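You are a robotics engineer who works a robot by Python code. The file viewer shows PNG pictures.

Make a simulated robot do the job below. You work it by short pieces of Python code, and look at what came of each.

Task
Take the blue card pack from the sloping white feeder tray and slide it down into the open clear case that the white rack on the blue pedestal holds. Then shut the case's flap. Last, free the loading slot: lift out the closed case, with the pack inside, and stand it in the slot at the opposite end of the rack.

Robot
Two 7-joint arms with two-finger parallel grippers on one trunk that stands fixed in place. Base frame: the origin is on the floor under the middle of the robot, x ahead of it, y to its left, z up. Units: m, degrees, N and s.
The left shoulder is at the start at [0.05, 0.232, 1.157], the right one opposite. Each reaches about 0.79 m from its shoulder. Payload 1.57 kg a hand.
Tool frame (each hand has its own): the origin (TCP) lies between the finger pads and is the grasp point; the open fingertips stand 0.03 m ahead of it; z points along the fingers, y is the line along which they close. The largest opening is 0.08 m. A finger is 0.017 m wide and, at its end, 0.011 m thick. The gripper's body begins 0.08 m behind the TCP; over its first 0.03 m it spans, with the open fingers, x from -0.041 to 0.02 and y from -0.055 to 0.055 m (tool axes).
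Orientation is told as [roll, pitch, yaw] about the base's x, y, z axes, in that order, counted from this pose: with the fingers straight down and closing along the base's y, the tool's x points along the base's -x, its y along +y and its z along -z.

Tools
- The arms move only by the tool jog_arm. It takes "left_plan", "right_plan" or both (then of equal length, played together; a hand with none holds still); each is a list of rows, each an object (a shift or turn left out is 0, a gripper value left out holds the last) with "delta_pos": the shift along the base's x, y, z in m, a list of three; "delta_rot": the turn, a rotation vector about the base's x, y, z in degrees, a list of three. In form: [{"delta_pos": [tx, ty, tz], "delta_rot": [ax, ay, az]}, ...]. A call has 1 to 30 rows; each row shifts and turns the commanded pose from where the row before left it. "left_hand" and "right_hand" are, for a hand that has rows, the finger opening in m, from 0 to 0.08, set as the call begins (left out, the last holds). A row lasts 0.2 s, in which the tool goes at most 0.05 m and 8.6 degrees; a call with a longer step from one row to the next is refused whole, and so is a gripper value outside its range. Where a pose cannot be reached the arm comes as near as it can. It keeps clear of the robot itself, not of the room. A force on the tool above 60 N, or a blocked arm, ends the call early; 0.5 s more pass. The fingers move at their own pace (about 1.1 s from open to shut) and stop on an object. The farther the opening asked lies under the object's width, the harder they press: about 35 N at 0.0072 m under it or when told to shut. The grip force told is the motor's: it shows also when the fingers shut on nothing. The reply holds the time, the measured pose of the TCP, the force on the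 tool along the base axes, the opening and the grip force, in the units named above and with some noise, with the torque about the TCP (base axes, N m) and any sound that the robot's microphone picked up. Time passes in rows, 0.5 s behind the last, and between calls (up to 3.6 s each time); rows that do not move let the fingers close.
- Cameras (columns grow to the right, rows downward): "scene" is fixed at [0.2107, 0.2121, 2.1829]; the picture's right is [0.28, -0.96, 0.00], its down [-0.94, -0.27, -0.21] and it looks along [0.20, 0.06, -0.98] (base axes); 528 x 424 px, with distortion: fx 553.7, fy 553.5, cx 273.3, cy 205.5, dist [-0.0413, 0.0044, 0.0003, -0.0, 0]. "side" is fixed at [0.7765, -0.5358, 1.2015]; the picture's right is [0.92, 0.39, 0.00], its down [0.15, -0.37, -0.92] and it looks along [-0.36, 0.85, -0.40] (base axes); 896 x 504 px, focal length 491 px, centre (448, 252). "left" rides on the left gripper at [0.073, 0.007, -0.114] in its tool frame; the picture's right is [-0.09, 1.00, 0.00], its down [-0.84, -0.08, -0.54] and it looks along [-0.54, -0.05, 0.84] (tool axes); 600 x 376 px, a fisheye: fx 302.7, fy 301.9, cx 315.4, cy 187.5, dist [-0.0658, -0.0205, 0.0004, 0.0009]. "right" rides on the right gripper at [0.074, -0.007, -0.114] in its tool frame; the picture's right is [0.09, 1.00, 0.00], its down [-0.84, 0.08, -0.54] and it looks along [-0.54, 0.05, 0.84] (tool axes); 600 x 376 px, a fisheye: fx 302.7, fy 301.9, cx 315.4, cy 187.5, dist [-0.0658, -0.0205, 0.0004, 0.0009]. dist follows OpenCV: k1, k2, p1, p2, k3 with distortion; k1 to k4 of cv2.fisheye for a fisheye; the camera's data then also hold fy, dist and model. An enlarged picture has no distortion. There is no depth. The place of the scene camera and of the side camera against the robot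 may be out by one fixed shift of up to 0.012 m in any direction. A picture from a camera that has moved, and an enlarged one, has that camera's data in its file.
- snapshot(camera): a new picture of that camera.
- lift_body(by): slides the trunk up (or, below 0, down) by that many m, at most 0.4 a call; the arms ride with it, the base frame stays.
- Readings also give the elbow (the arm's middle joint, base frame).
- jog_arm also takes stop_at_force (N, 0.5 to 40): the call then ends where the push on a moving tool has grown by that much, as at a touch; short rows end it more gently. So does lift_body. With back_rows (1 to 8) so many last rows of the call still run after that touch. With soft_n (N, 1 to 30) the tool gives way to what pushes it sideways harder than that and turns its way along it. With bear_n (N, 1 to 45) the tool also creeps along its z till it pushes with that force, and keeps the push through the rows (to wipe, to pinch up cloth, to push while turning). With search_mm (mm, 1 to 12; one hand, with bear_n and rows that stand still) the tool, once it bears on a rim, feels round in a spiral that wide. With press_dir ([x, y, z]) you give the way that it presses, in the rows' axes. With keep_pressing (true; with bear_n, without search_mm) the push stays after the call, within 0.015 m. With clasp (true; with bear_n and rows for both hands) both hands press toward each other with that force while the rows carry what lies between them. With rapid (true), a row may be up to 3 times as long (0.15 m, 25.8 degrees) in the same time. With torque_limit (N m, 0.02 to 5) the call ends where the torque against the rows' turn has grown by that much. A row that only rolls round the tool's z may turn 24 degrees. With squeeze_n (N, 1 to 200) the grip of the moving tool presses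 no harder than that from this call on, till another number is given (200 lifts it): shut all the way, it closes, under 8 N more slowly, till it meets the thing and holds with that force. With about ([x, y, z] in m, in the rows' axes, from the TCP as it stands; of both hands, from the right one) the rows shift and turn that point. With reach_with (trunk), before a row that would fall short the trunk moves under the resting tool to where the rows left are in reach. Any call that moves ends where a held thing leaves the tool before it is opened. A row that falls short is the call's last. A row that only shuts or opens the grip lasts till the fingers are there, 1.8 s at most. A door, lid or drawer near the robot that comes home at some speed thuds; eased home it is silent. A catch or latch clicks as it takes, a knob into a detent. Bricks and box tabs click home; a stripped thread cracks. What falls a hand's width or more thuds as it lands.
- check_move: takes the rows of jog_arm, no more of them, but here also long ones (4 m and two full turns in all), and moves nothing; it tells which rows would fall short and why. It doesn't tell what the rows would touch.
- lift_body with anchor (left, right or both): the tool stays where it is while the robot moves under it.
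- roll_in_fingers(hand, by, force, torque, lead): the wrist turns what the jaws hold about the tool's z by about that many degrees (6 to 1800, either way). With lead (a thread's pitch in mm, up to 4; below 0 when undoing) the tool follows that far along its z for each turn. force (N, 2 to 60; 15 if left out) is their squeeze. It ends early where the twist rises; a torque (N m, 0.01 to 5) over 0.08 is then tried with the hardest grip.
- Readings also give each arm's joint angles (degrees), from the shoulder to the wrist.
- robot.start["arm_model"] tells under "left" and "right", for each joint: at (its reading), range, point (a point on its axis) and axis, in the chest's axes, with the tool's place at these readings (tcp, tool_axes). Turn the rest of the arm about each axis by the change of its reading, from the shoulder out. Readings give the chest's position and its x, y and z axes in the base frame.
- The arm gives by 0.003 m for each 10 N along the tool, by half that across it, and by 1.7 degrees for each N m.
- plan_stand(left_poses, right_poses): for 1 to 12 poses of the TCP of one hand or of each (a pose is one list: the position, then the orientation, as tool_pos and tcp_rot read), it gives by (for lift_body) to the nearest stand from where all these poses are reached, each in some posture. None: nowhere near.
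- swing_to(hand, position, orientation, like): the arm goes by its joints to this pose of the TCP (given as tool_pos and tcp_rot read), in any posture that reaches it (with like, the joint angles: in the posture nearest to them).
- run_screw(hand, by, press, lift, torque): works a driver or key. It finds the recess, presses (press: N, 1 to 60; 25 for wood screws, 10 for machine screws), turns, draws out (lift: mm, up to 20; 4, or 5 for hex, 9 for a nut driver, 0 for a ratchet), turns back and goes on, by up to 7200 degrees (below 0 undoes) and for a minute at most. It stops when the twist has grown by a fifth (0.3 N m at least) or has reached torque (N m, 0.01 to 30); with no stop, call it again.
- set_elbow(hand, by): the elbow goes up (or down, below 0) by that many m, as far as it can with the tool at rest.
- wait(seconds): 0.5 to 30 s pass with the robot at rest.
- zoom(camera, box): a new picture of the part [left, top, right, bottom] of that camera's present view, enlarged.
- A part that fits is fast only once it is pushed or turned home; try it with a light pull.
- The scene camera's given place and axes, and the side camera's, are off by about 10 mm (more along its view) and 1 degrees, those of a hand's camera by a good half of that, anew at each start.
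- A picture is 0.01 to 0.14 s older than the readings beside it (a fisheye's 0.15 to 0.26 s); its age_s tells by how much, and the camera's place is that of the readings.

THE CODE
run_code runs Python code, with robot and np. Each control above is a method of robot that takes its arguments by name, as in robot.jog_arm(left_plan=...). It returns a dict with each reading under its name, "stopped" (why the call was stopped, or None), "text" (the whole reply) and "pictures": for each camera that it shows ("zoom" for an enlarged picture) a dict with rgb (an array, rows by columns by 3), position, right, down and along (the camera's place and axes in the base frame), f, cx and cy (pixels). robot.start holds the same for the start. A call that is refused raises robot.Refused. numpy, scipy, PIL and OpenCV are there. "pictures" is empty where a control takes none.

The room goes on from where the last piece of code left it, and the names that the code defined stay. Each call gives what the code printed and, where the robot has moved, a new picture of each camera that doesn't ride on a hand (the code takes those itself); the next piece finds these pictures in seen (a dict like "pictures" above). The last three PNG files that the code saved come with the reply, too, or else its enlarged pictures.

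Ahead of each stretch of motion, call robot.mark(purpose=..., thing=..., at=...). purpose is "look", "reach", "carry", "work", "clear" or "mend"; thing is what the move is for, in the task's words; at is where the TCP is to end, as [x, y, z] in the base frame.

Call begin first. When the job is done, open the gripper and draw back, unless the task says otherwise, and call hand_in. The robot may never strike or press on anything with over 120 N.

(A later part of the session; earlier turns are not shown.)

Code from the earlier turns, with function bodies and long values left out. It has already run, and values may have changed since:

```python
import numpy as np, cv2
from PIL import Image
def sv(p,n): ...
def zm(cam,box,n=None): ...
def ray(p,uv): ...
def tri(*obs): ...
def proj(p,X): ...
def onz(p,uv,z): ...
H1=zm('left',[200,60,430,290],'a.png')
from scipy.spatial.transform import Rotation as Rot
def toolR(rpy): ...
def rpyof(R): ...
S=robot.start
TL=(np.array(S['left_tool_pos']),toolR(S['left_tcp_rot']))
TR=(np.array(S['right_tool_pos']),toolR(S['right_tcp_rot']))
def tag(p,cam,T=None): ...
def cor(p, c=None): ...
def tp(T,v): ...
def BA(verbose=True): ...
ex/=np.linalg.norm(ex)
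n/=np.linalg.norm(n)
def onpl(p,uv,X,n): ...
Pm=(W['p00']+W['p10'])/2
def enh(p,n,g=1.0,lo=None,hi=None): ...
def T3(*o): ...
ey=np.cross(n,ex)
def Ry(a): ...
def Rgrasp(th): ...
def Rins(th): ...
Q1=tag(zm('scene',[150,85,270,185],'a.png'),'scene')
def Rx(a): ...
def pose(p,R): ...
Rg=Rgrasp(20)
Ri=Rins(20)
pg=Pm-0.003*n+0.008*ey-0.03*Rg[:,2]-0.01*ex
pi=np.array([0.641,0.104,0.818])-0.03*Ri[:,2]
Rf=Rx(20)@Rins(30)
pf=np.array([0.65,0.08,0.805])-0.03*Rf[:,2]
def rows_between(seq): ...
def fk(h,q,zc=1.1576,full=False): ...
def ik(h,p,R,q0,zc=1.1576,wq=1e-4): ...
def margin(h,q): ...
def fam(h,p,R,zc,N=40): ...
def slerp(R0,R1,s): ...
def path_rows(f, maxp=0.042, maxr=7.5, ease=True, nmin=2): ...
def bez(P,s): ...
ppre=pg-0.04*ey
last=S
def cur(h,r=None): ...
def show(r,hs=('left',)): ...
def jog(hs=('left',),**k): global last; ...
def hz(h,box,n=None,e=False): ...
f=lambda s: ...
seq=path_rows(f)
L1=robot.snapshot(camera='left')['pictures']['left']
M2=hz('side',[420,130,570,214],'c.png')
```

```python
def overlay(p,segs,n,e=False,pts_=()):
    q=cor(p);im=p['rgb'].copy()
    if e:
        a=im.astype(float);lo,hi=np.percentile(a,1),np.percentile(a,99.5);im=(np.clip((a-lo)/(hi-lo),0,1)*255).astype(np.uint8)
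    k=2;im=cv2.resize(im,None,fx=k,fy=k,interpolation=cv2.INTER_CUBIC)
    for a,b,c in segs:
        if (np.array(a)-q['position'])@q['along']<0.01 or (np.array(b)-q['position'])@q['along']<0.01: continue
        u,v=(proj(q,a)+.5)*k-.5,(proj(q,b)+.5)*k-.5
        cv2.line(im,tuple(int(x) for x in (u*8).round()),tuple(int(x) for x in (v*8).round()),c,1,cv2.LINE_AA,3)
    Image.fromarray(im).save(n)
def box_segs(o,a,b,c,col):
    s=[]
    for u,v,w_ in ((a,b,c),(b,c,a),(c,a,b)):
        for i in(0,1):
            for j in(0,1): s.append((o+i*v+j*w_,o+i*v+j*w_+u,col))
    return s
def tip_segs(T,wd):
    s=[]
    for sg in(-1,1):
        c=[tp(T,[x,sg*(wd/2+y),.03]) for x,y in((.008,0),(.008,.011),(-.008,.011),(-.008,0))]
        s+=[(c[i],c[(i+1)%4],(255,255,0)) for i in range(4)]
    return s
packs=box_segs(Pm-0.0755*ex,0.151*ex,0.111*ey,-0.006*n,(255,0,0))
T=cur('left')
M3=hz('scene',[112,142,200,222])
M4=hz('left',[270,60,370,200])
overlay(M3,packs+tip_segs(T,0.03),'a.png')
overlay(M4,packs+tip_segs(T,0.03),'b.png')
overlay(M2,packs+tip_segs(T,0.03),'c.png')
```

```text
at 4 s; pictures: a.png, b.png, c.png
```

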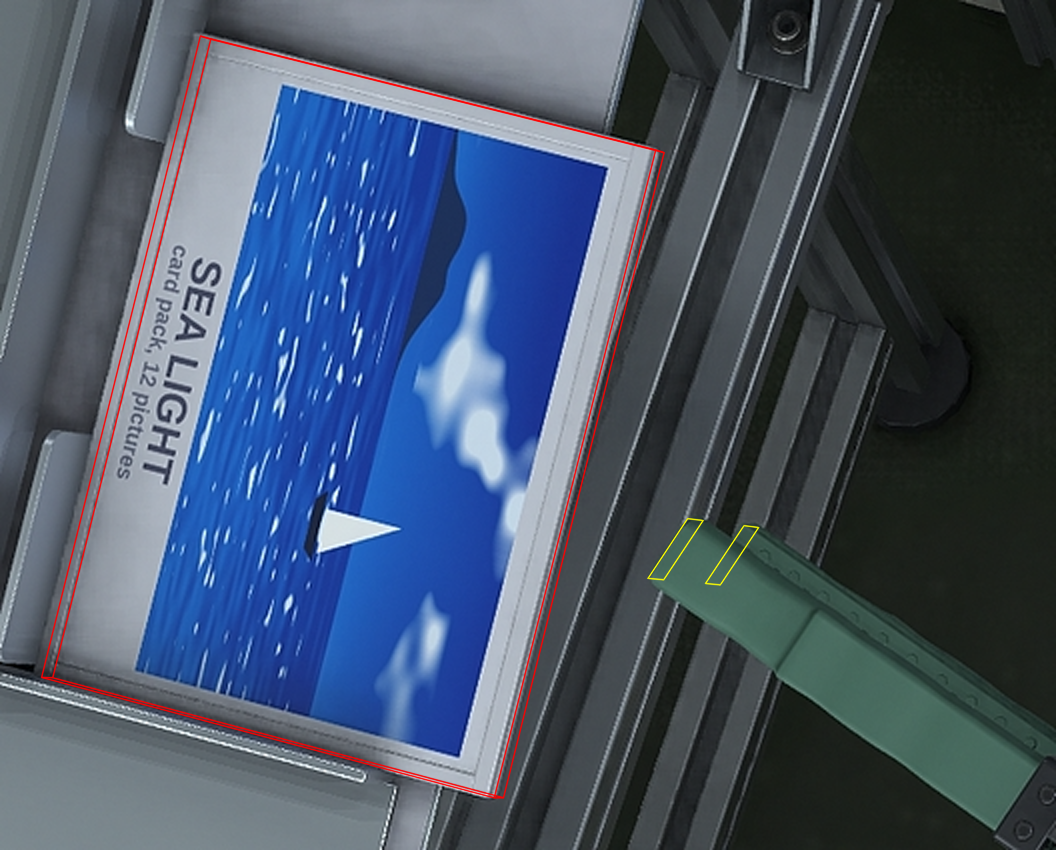

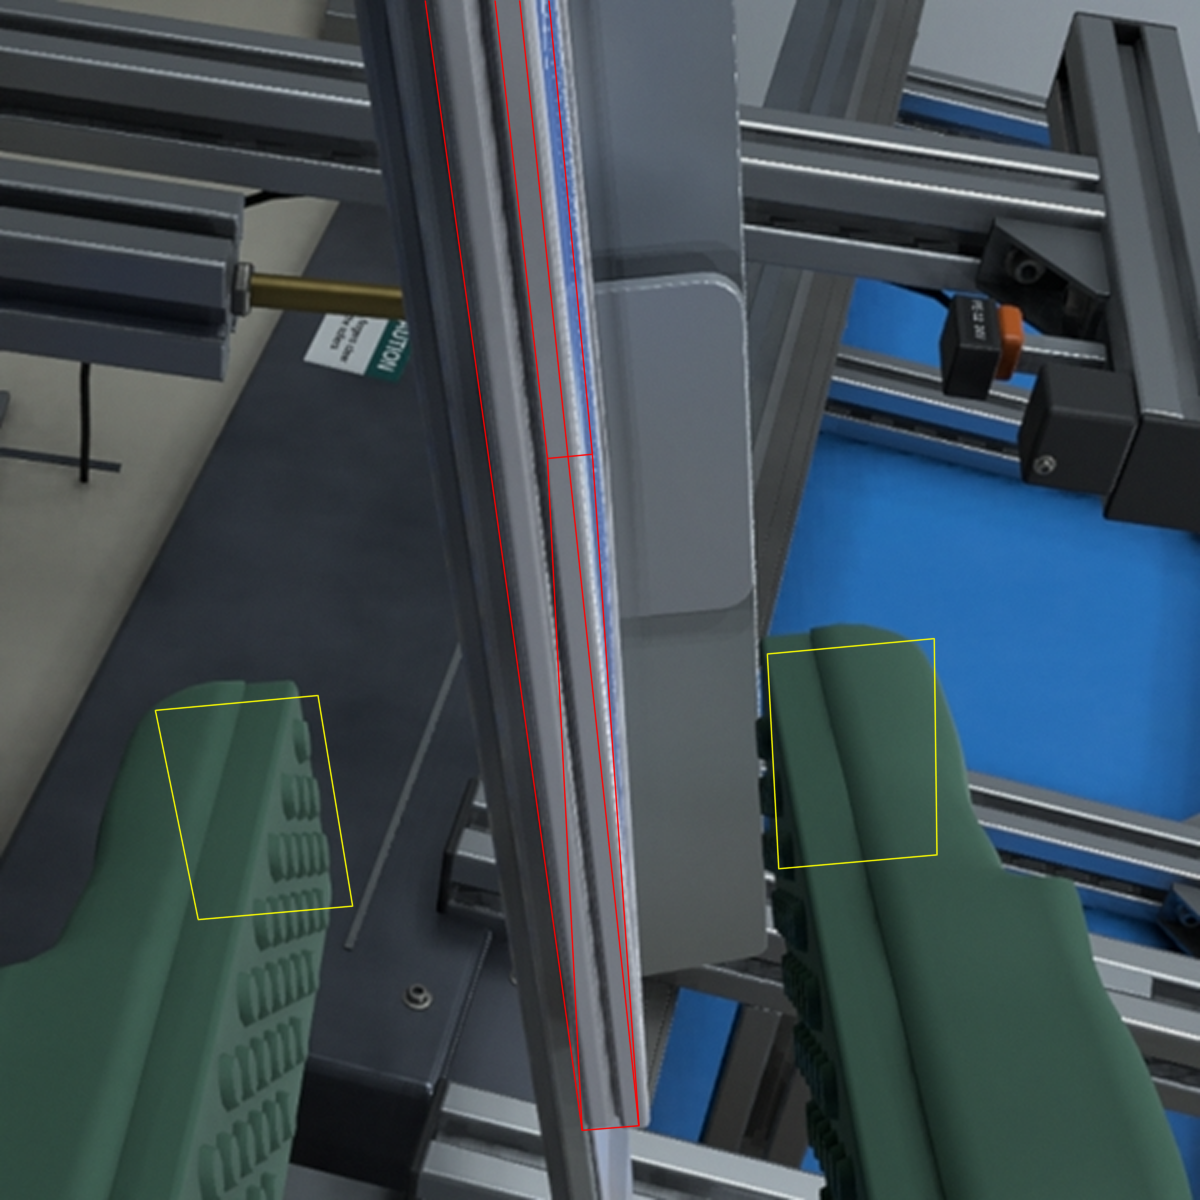

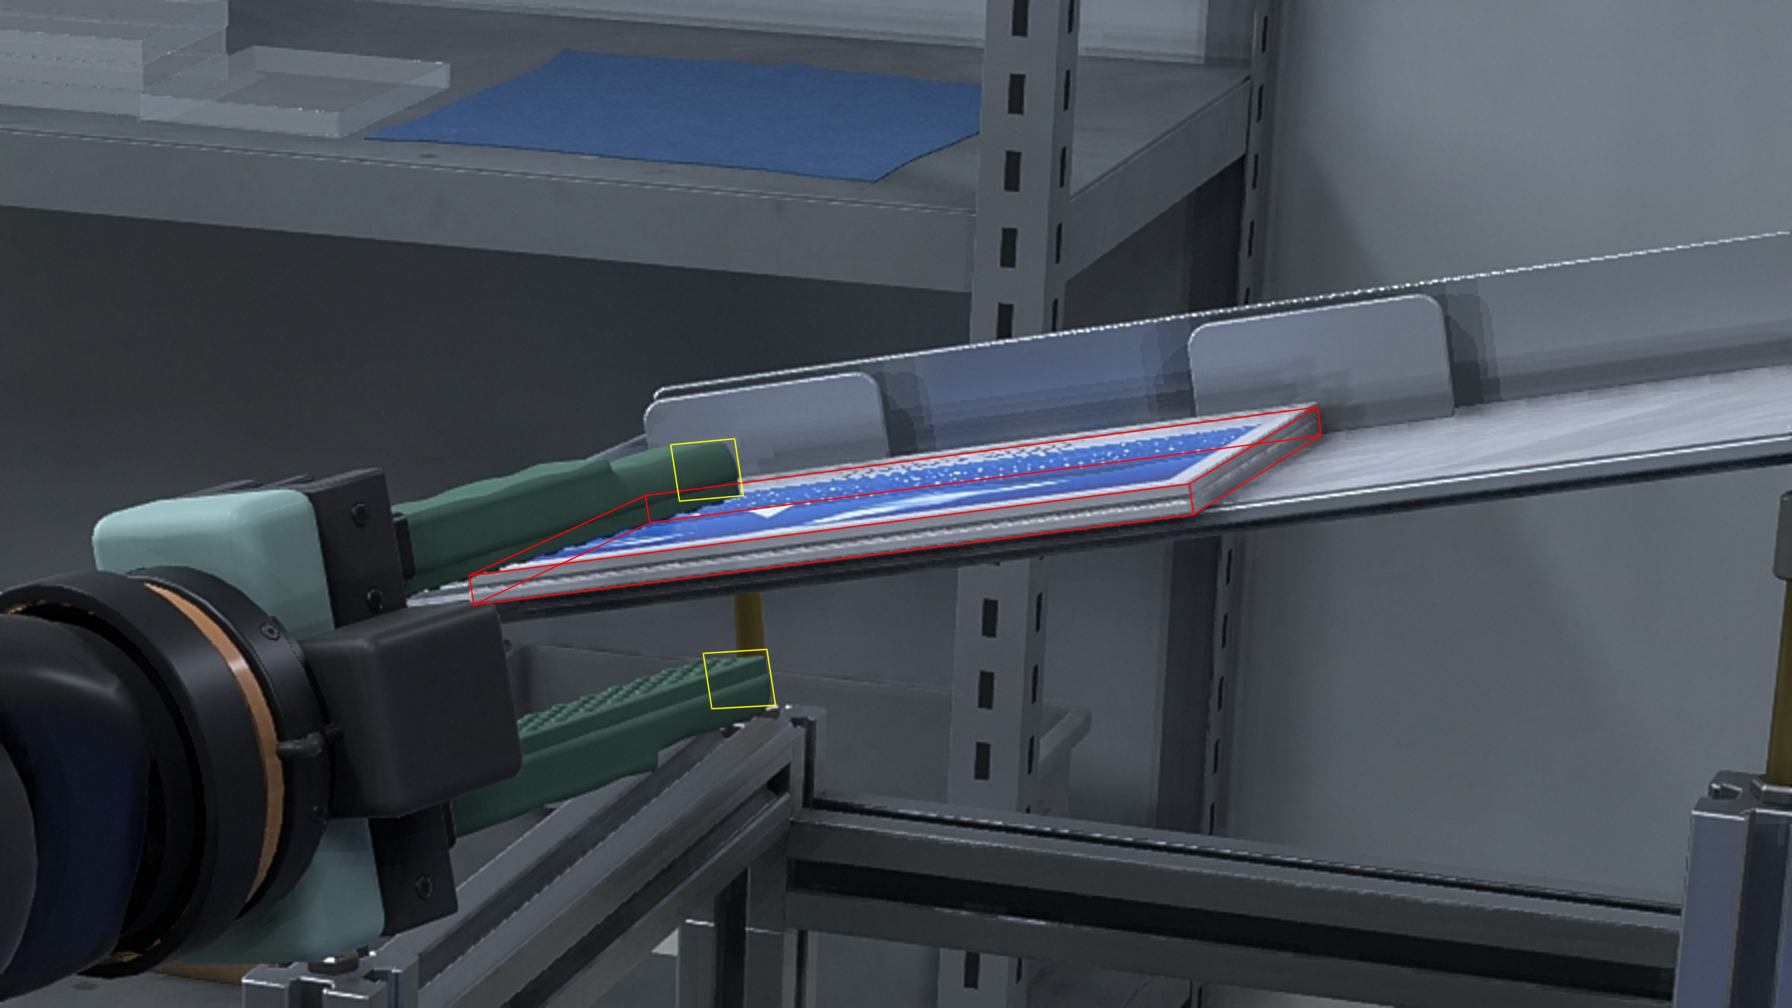

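```python
def line(h,p1,R1=None,maxp=0.042,maxr=7.5,T0=None,ease=True):
    p0,R0=cur(h) if T0 is None else T0
    R1=R0 if R1 is None else R1
    return rows_between(path_rows(lambda s:(p0+(np.array(p1)-p0)*s,slerp(R0,R1,s)),maxp,maxr,ease))
pg2=pg+0.001*n+0.0005*ey
jog(left_plan=line('left',pg2,Rg,maxp=0.014),left_hand=0.02)
print(pg2)
T=cur('left')
M3=hz('scene',[112,142,200,222]);M4=hz('left',[270,60,370,200])
overlay(M3,packs+tip_segs(T,0.02),'a.png');sv(M4,'b.png')
M2=hz('side',[420,130,570,214],'c.png')
```

```text
t 5.1 stopped None chest [-0.0008, -0.0002, 1.1561]
left [0.4176, 0.5311, 0.8941] [89.7, -13.1, -18.5] F [-0.2, -0.5, 0.1] M [-0.02, -0.01, 0.01] w 0.0197 g 0.0 q [16.3, 54.8, -44.9, 98.2, -34.2, -103.4, 29.6]
  | left joints allow a turn about the tool's z of: [220.0, -170.0]
[0.417  0.53   0.8951]
at 5 s; pictures: scene, side, a.png, b.png, c.png
```

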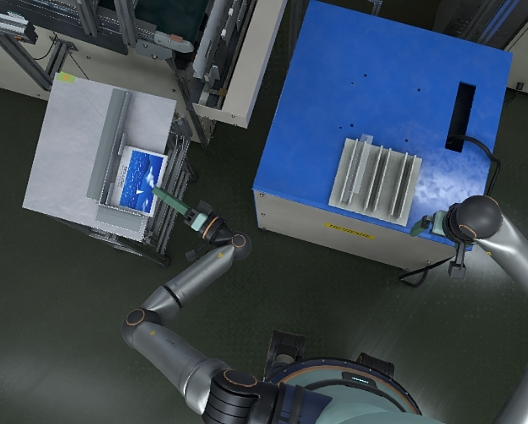

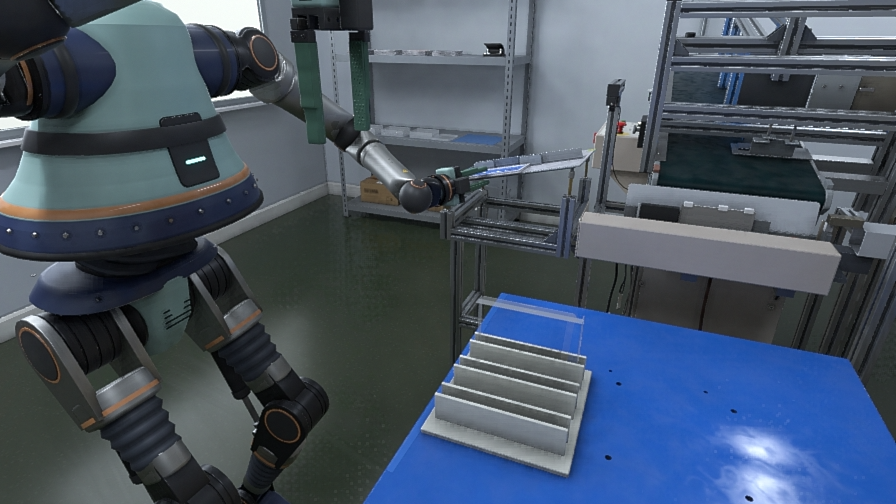

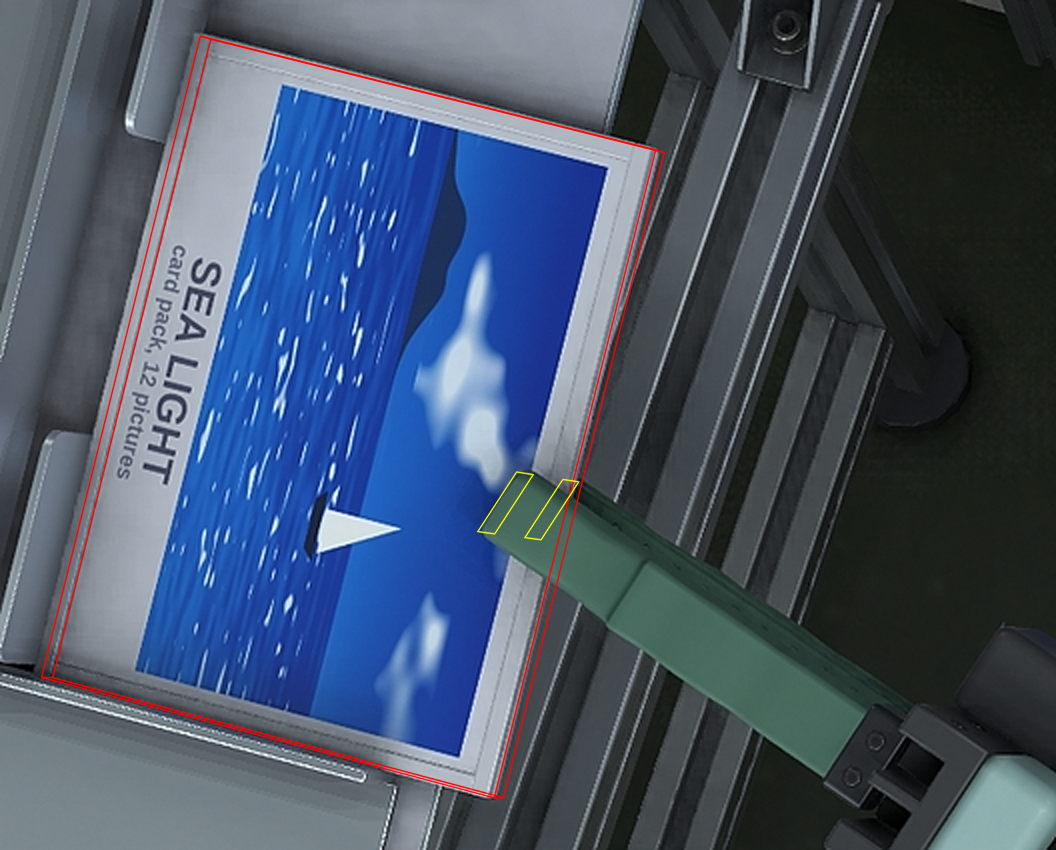

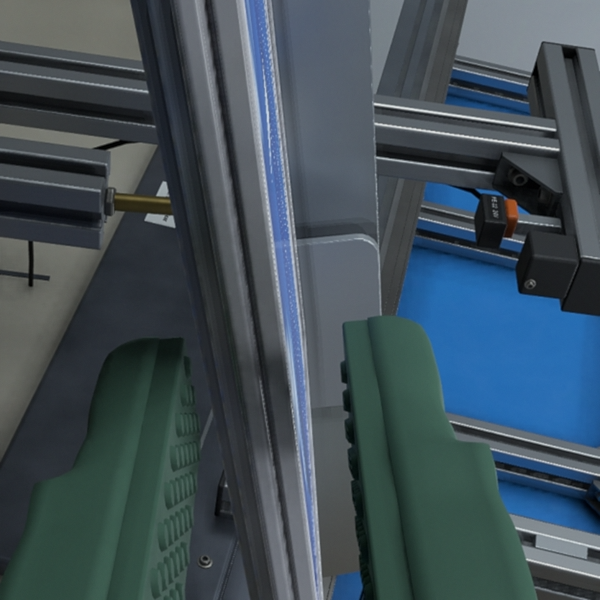

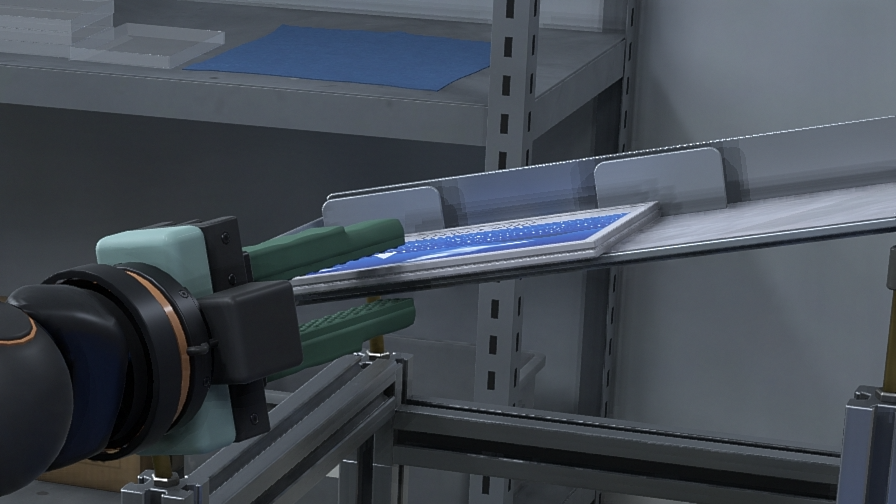

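```python
CMD={'left':(np.array([0.4171,0.5309,0.8944]),toolR([89.8,-13.3,-18.7])),'right':TR}
def apply(T,rows):
    p,R=T
    for r in rows:
        p=p+np.array(r.get('delta_pos',[0,0,0]));R=Rot.from_rotvec(r.get('delta_rot',[0,0,0]),degrees=True).as_matrix()@R
    return p,R
def jog(hs=None,**k):
    global last
    last=robot.jog_arm(**k)
    used=[h for h in('left','right') if k.get(h+'_plan')]
    for h in used:
        CMD[h]=apply(CMD[h],k[h+'_plan']) if last['stopped'] is None else cur(h)
    show(last,hs or used)
    for h in used: print(' cmd',h,CMD[h][0],rpyof(CMD[h][1]).round(2))
    return last
def line(h,p1,R1=None,maxp=0.042,maxr=7.5,T0=None,ease=True):
    p0,R0=CMD[h] if T0 is None else T0
    R1=R0 if R1 is None else R1
    return rows_between(path_rows(lambda s:(p0+(np.array(p1)-p0)*s,slerp(R0,R1,s)),maxp,maxr,ease))
Z={'delta_pos':[0,0,0],'delta_rot':[0,0,0]}
d=-0.0008*ey+0.0007*n
jog(left_plan=[{'delta_pos':[float(v) for v in d]},Z,Z,Z,Z],left_hand=0.0,squeeze_n=28)
Tgr=cur('left')
M3=hz('scene',[112,142,200,222]);M4=hz('left',[270,60,370,200],'b.png')
overlay(M3,packs+tip_segs(Tgr,0.006),'a.png')
```

```text
t 6.9 stopped None chest [-0.0009, -0.0002, 1.1561]
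left [0.416, 0.5289, 0.8946] [89.7, -13.1, -18.5] F [0.3, -0.8, 0.3] M [0.01, -0.04, 0.01] w 0.006 g 30.4 q [16.1, 54.8, -44.9, 98.5, -34.3, -103.7, 29.6]
  | left joints allow a turn about the tool's z of: [220.0, -170.0]
 cmd left [0.417  0.5302 0.8951] [ 89.8 -13.3 -18.7]
at 7 s; pictures: scene, side, b.png, a.png
```

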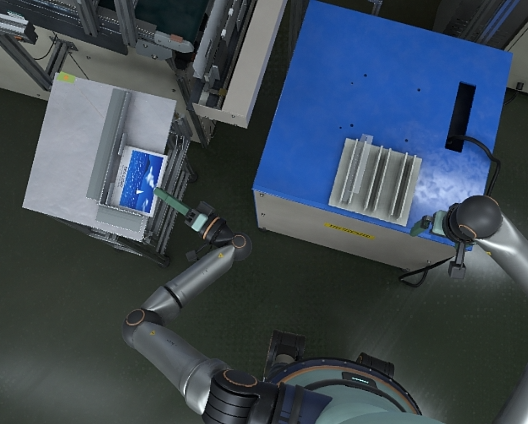

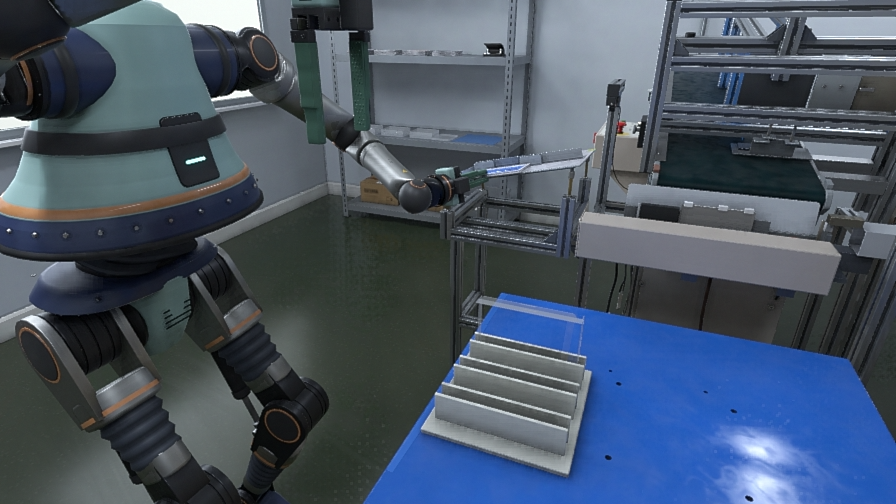

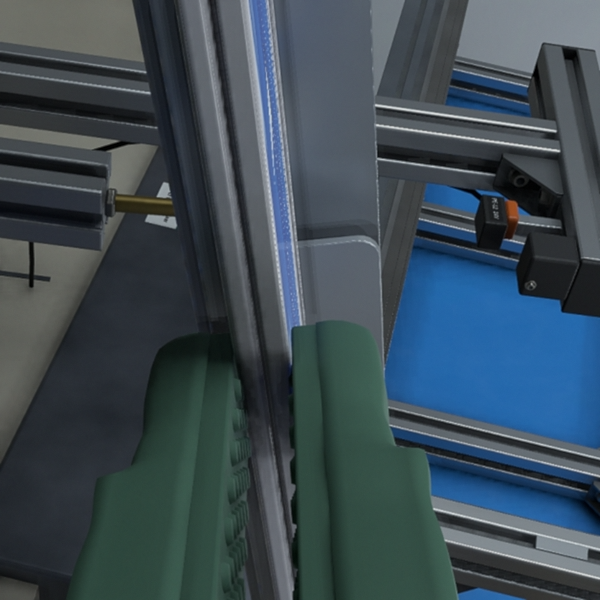

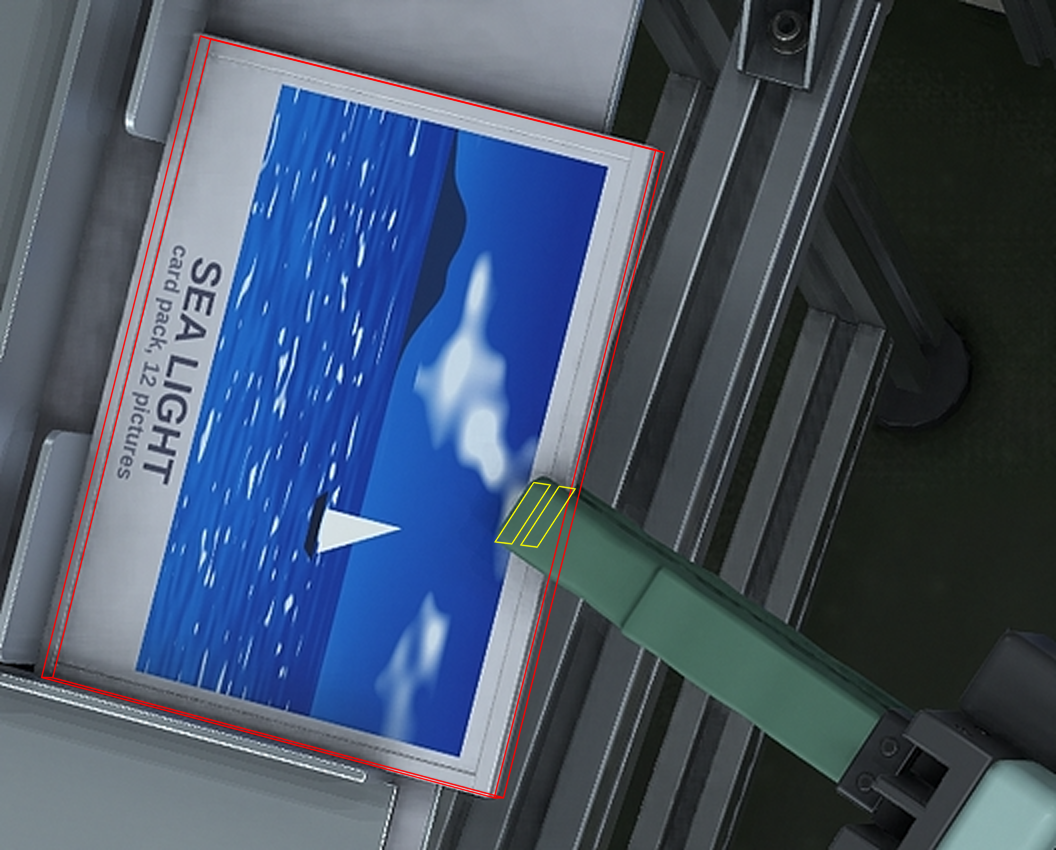

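```python
print('left flap',robot.plan_stand(left_poses=[pose(pf,Rf),pose(pf+[0,.025,.03],Rf)])['text'])
for th in (55,60,65,70,80):
    Rh=Rins(th);ph=np.array([0.606,0.104,0.775])-0.03*Rh[:,2]
    RP=[pose(ph,Rh),pose(ph+[0,0,.06],Rh),pose(ph+[0,-.14,0],Rh),pose(ph+[-0.05,0,0.02],Rh)]
    seq=[TR,(ph+[-0.05,0,0.02],Rh),(ph,Rh),(ph+[0,0,.06],Rh),(ph+[0,-.14,0.06],Rh),(ph+[0,-.14,0],Rh),(ph+[-0.08,-.14,0.04],Rh)]
    print(th,robot.plan_stand(right_poses=RP)['text'],robot.check_move(right_plan=rows_between(seq))['text'][:170])
print('guard',T3((Q1,(421,184)),(H1,(377,366))),T3((Q1,(416,138)),(H1,(387,431))))
```

```text
left flap by: -0.1
55 by: -0.2 every row is in reach
60 by: -0.2 every row is in reach
65 by: -0.2 every row is in reach
70 by: -0.2 right hand would fall short: row 2, 5, 6 (row 2: joint 2, 5 at its end (1 is at the shoulder); short by 0.007 m and 0.0 degrees; another posture of the arm reaches the la
80 by: -0.3 right hand would fall short: row 1, 2, 3, 4, 5, 6 (row 1: joint 2, 5 at its end (1 is at the shoulder); short by 0.015 m and 3.0 degrees; another posture of the arm reach
guard (array([0.6721, 0.4085, 0.7882]), [0.3, 0.3]) (array([0.6745, 0.4086, 0.8618]), [0.8, 0.8])
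at 7 s; pictures: scene, side
```

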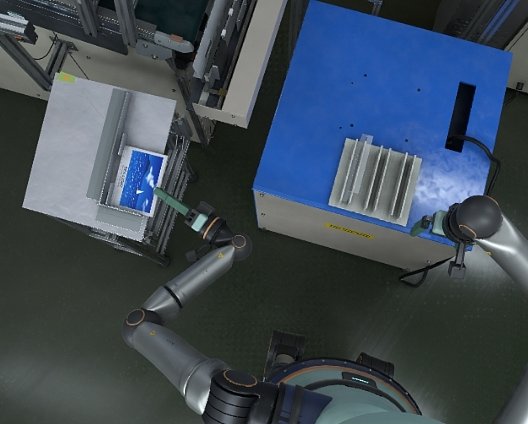

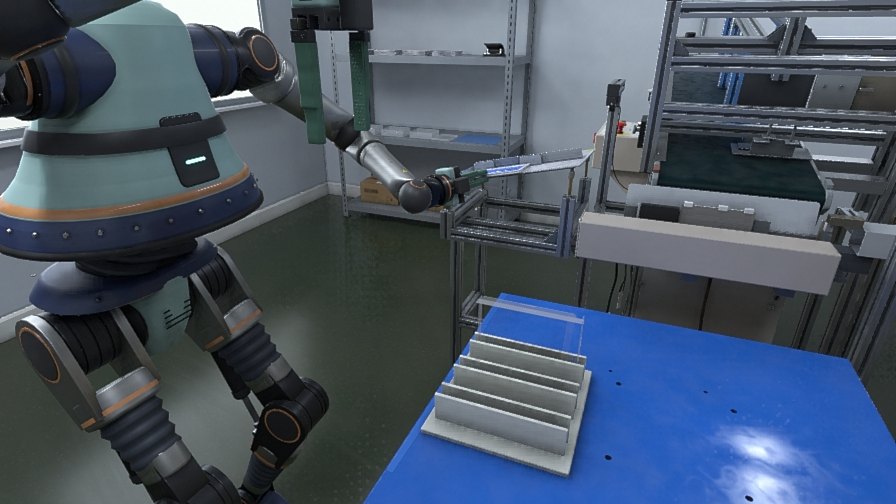

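```python
Tg=(np.array([0.4166,0.5297,0.8949]),toolR([89.7,-13.15,-18.55]))
Rp0=np.array([ex,ey,n]).T; op0=Pm-0.0027*n
Rtp=Tg[1].T@Rp0; ptp=Tg[1].T@(op0-Tg[0])     # pack in tool frame
def pack_of(T): return T[0]+T[1]@ptp,T[1]@Rtp
def tool_for(op,Rp): R=Rp@Rtp.T; return op-R@ptp,R
Rup=np.array([[1.,0,0],[0,0,-1],[0,1,0]]).T
Th=tool_for(np.array([0.6508,0.1045,1.060]),Rup);print(Th[0],rpyof(Th[1]),ptp)
p0,R0=CMD['left']
lift=[(p0,R0),(p0+0.004*n+0.001*ex-0.002*ey,R0),(p0+0.014*n+0.003*ex-0.006*ey,R0),(p0+0.034*n+0.006*ex-0.016*ey,R0)]
pa=lift[-1][0]
f=lambda s:(bez([pa,pa+[0,-0.07,0.10],Th[0]+[-0.06,0.14,0.04],Th[0]],s),slerp(R0,Th[1],np.clip(s,0,1)**1.2))
seq=lift+path_rows(f,maxp=0.036,maxr=7,ease=False)[1:]
last_=seq.pop();seq+=[(seq[-1][0]+(last_[0]-seq[-1][0])*0.65,slerp(seq[-1][1],last_[1],0.65)),last_]
for T in seq[::2]:
    o,R=pack_of(T);cs=[o+R@[a,b,0] for a in(-.0755,.0755) for b in(0,.111)]
    print(T[0],np.min(cs,0),np.max(cs,0))
rows=rows_between(seq);print(len(rows),robot.check_move(left_plan=rows)['text'])
```

```text
[0.6301 0.105  1.08  ] [ -0.018  -19.6438  -0.2804] [-0.0128 -0.0004  0.0258]
[0.417  0.5302 0.8951] [0.3627 0.5487 0.872 ] [0.5107 0.6631 0.9142]
[0.4169 0.5253 0.9099] [0.3626 0.5439 0.8868] [0.5106 0.6583 0.929 ]
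[0.419  0.4953 0.9571] [0.3656 0.5132 0.9241] [0.5134 0.6277 0.9736]
[0.4392 0.4457 0.9998] [0.3858 0.4618 0.9443] [0.5363 0.573  1.01  ]
[0.4677 0.3926 1.0326] [0.4143 0.4065 0.9566] [0.5669 0.5099 1.0365]
[0.5001 0.3376 1.0578] [0.4467 0.349  0.9637] [0.6006 0.4405 1.0558]
[0.5343 0.2809 1.0761] [0.4807 0.2897 0.9667] [0.6353 0.365  1.0686]
[0.5689 0.2227 1.0872] [0.515  0.2285 0.9658] [0.6694 0.2832 1.0746]
[0.6022 0.1627 1.0893] [0.5479 0.1654 0.9602] [0.7012 0.1946 1.0724]
[0.6256 0.1148 1.0822] [0.5709 0.1148 0.951 ] [0.7224 0.1201 1.0626]
19 every row is in reach
at 7 s; pictures: scene, side
```

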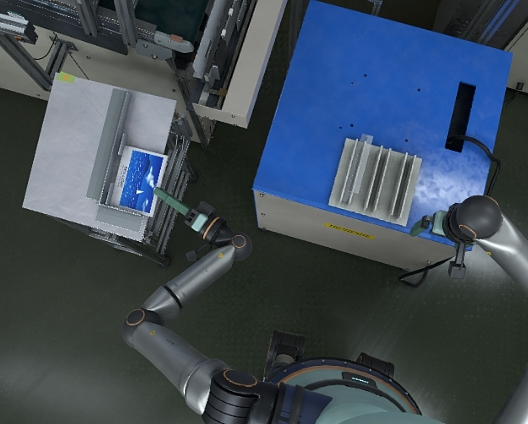

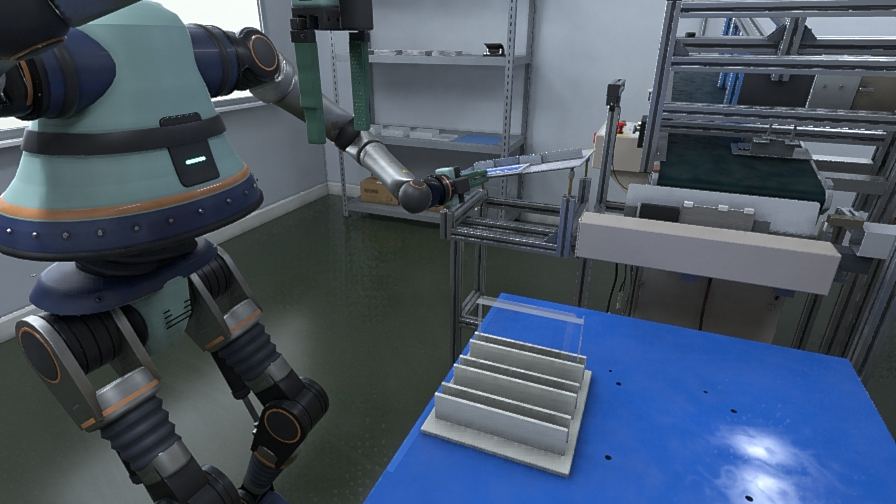

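```python
robot.mark(purpose='carry',thing='blue card pack',at=[0.630,0.105,0.853])
jog(left_plan=rows)
def pack_segs(T):
    o,R=pack_of(T);return box_segs(o+R@[-.0755,0,-.003],R[:,0]*.151,R[:,1]*.111,R[:,2]*.006,(255,0,0))
N1=hz('side',[450,90,700,240]);overlay(N1,pack_segs(CMD['left']),'a.png')
N2=hz('left',[215,20,415,220]);overlay(N2,pack_segs(cur('left')),'b.png')
```

```text
t 11.3 stopped None chest [0.0002, -0.0003, 1.1578]
left [0.6298, 0.1058, 1.0813] [-0.3, -19.5, -0.3] F [-0.1, 0.4, -0.9] M [-0.06, 0.04, -0.02] w 0.006 g 30.4 q [77.2, -19.5, 9.5, 52.1, -19.1, -109.0, 4.8]
  | left joints allow a turn about the tool's z of: [200.0, -170.0]
 cmd left [0.6301 0.105  1.08  ] [ -0.02 -19.64  -0.28]
at 11 s; pictures: scene, side, a.png, b.png
```

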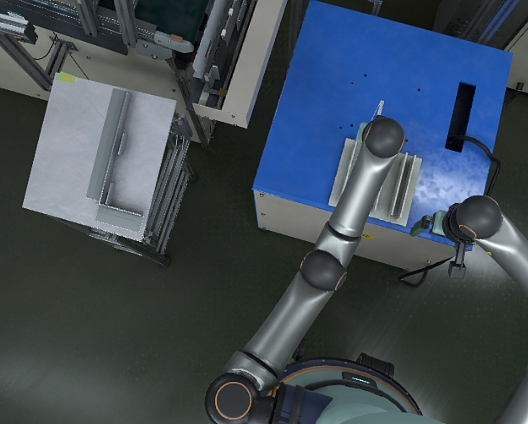

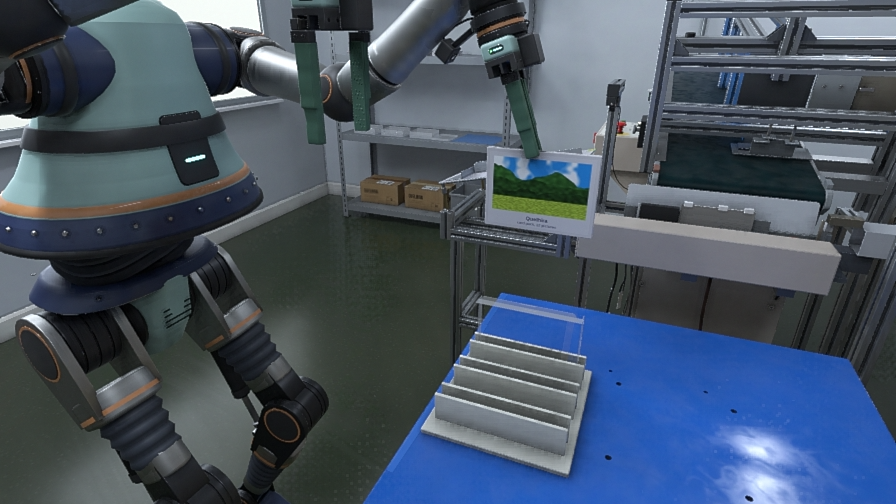

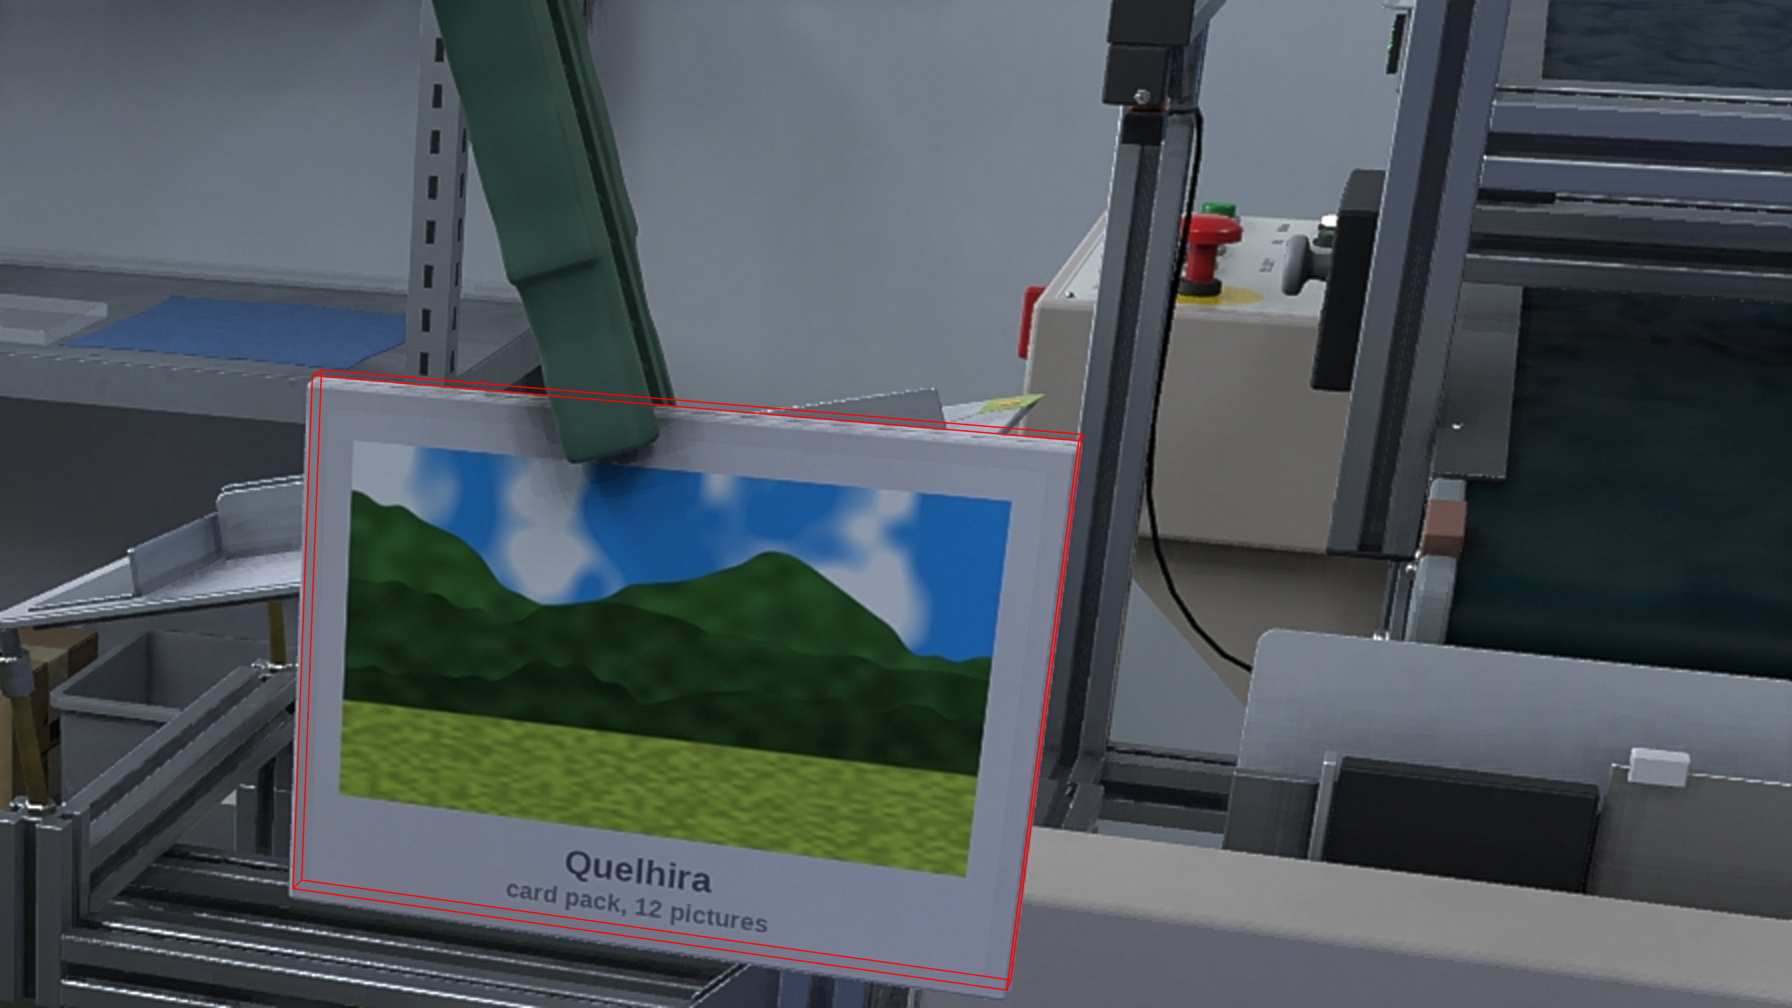

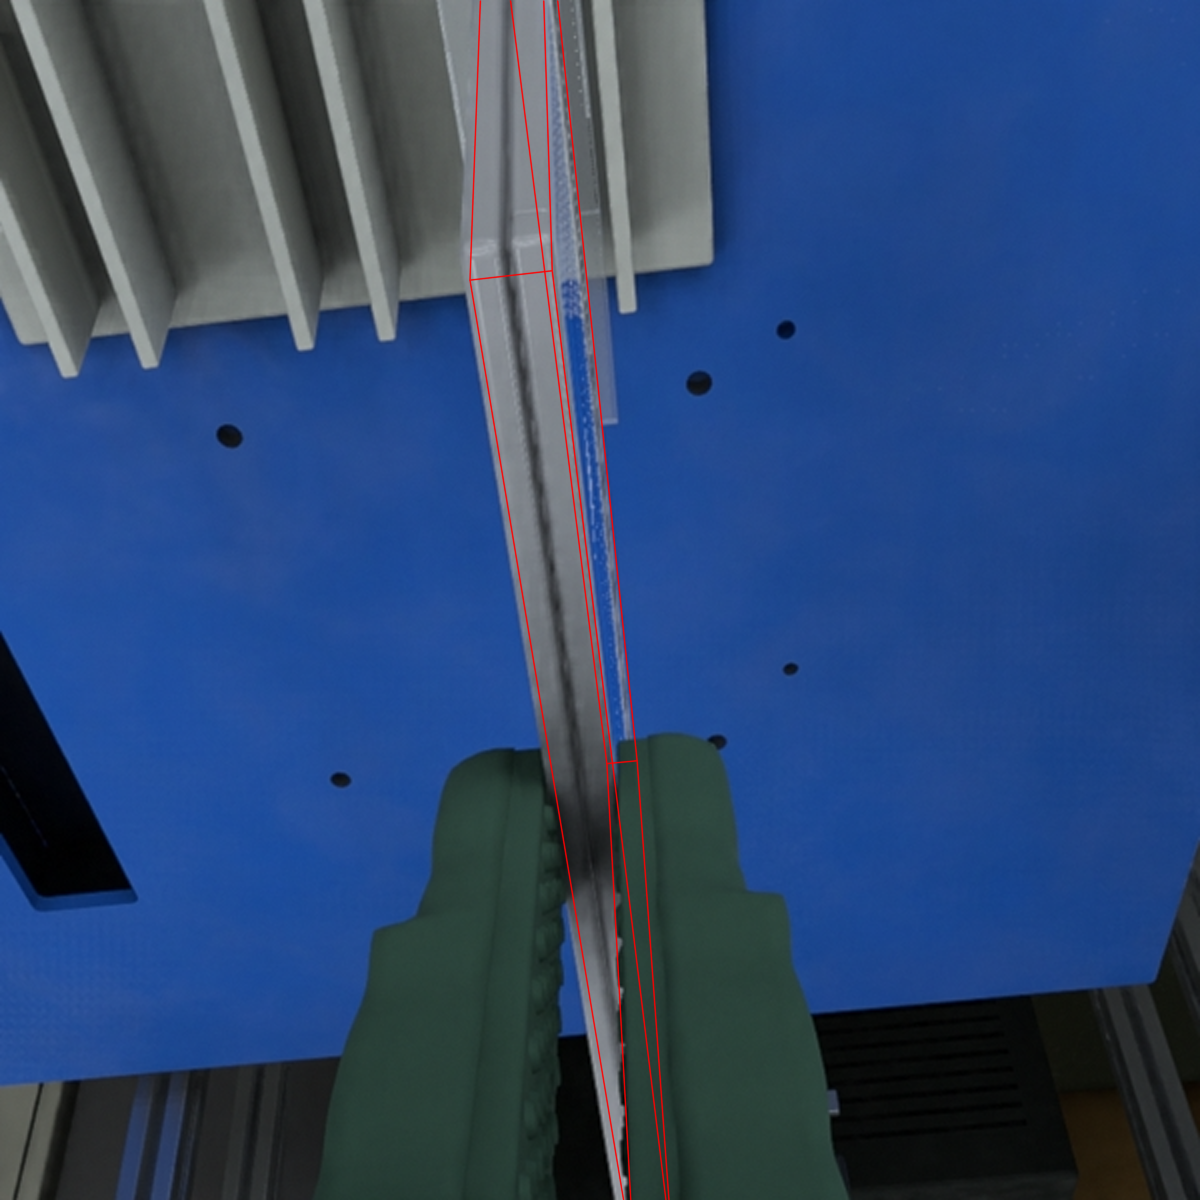

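```python
def readings():
    return robot.snapshot(camera='side')
z0=last['chest position'][2]
last=robot.lift_body(by=-0.1);show(last,('left','right'))
for h in CMD: CMD[h]=(CMD[h][0]+[0,0,-0.1],CMD[h][1])
print(CMD['left'][0],CMD['right'][0],last['left_elbow'])
def case_segs(o=np.array([0.5716,0.0978,0.8225])):
    return box_segs(o,np.array([.1584,0,0]),np.array([0,.013,0]),np.array([0,0,-.118]),(0,255,0))
N1=hz('side',[455,200,655,360]);overlay(N1,pack_segs(CMD['left'])+case_segs(),'a.png')
N2=hz('left',[245,0,385,170]);sv(N2,'b.png')
N3=robot.snapshot(camera='right')['pictures']['right'];sv(N3,'c.png')
```

```text
t 13.0 stopped None chest [-0.0001, -0.0008, 1.0567]
left [0.6302, 0.1052, 0.9802] [-0.4, -19.5, -0.3] F [0.0, -0.1, -0.3] M [-0.03, -0.04, -0.02] w 0.006 g 30.0 q [77.7, -19.3, 9.2, 51.8, -18.7, -109.1, 5.1]
right [0.4525, -0.0649, 1.0234] [0.1, -0.1, 0.1] F [-0.7, -0.4, -0.5] M [0.0, -0.02, -0.01] w 0.08 g 0.0 q [102.5, 16.6, -73.3, 79.6, -81.2, 111.8, -113.5]
[0.6301 0.105  0.98  ] [ 0.453  -0.0643  1.0211] [0.3258, 0.1407, 1.0159]
at 13 s; pictures: scene, side, a.png, b.png, c.png
```

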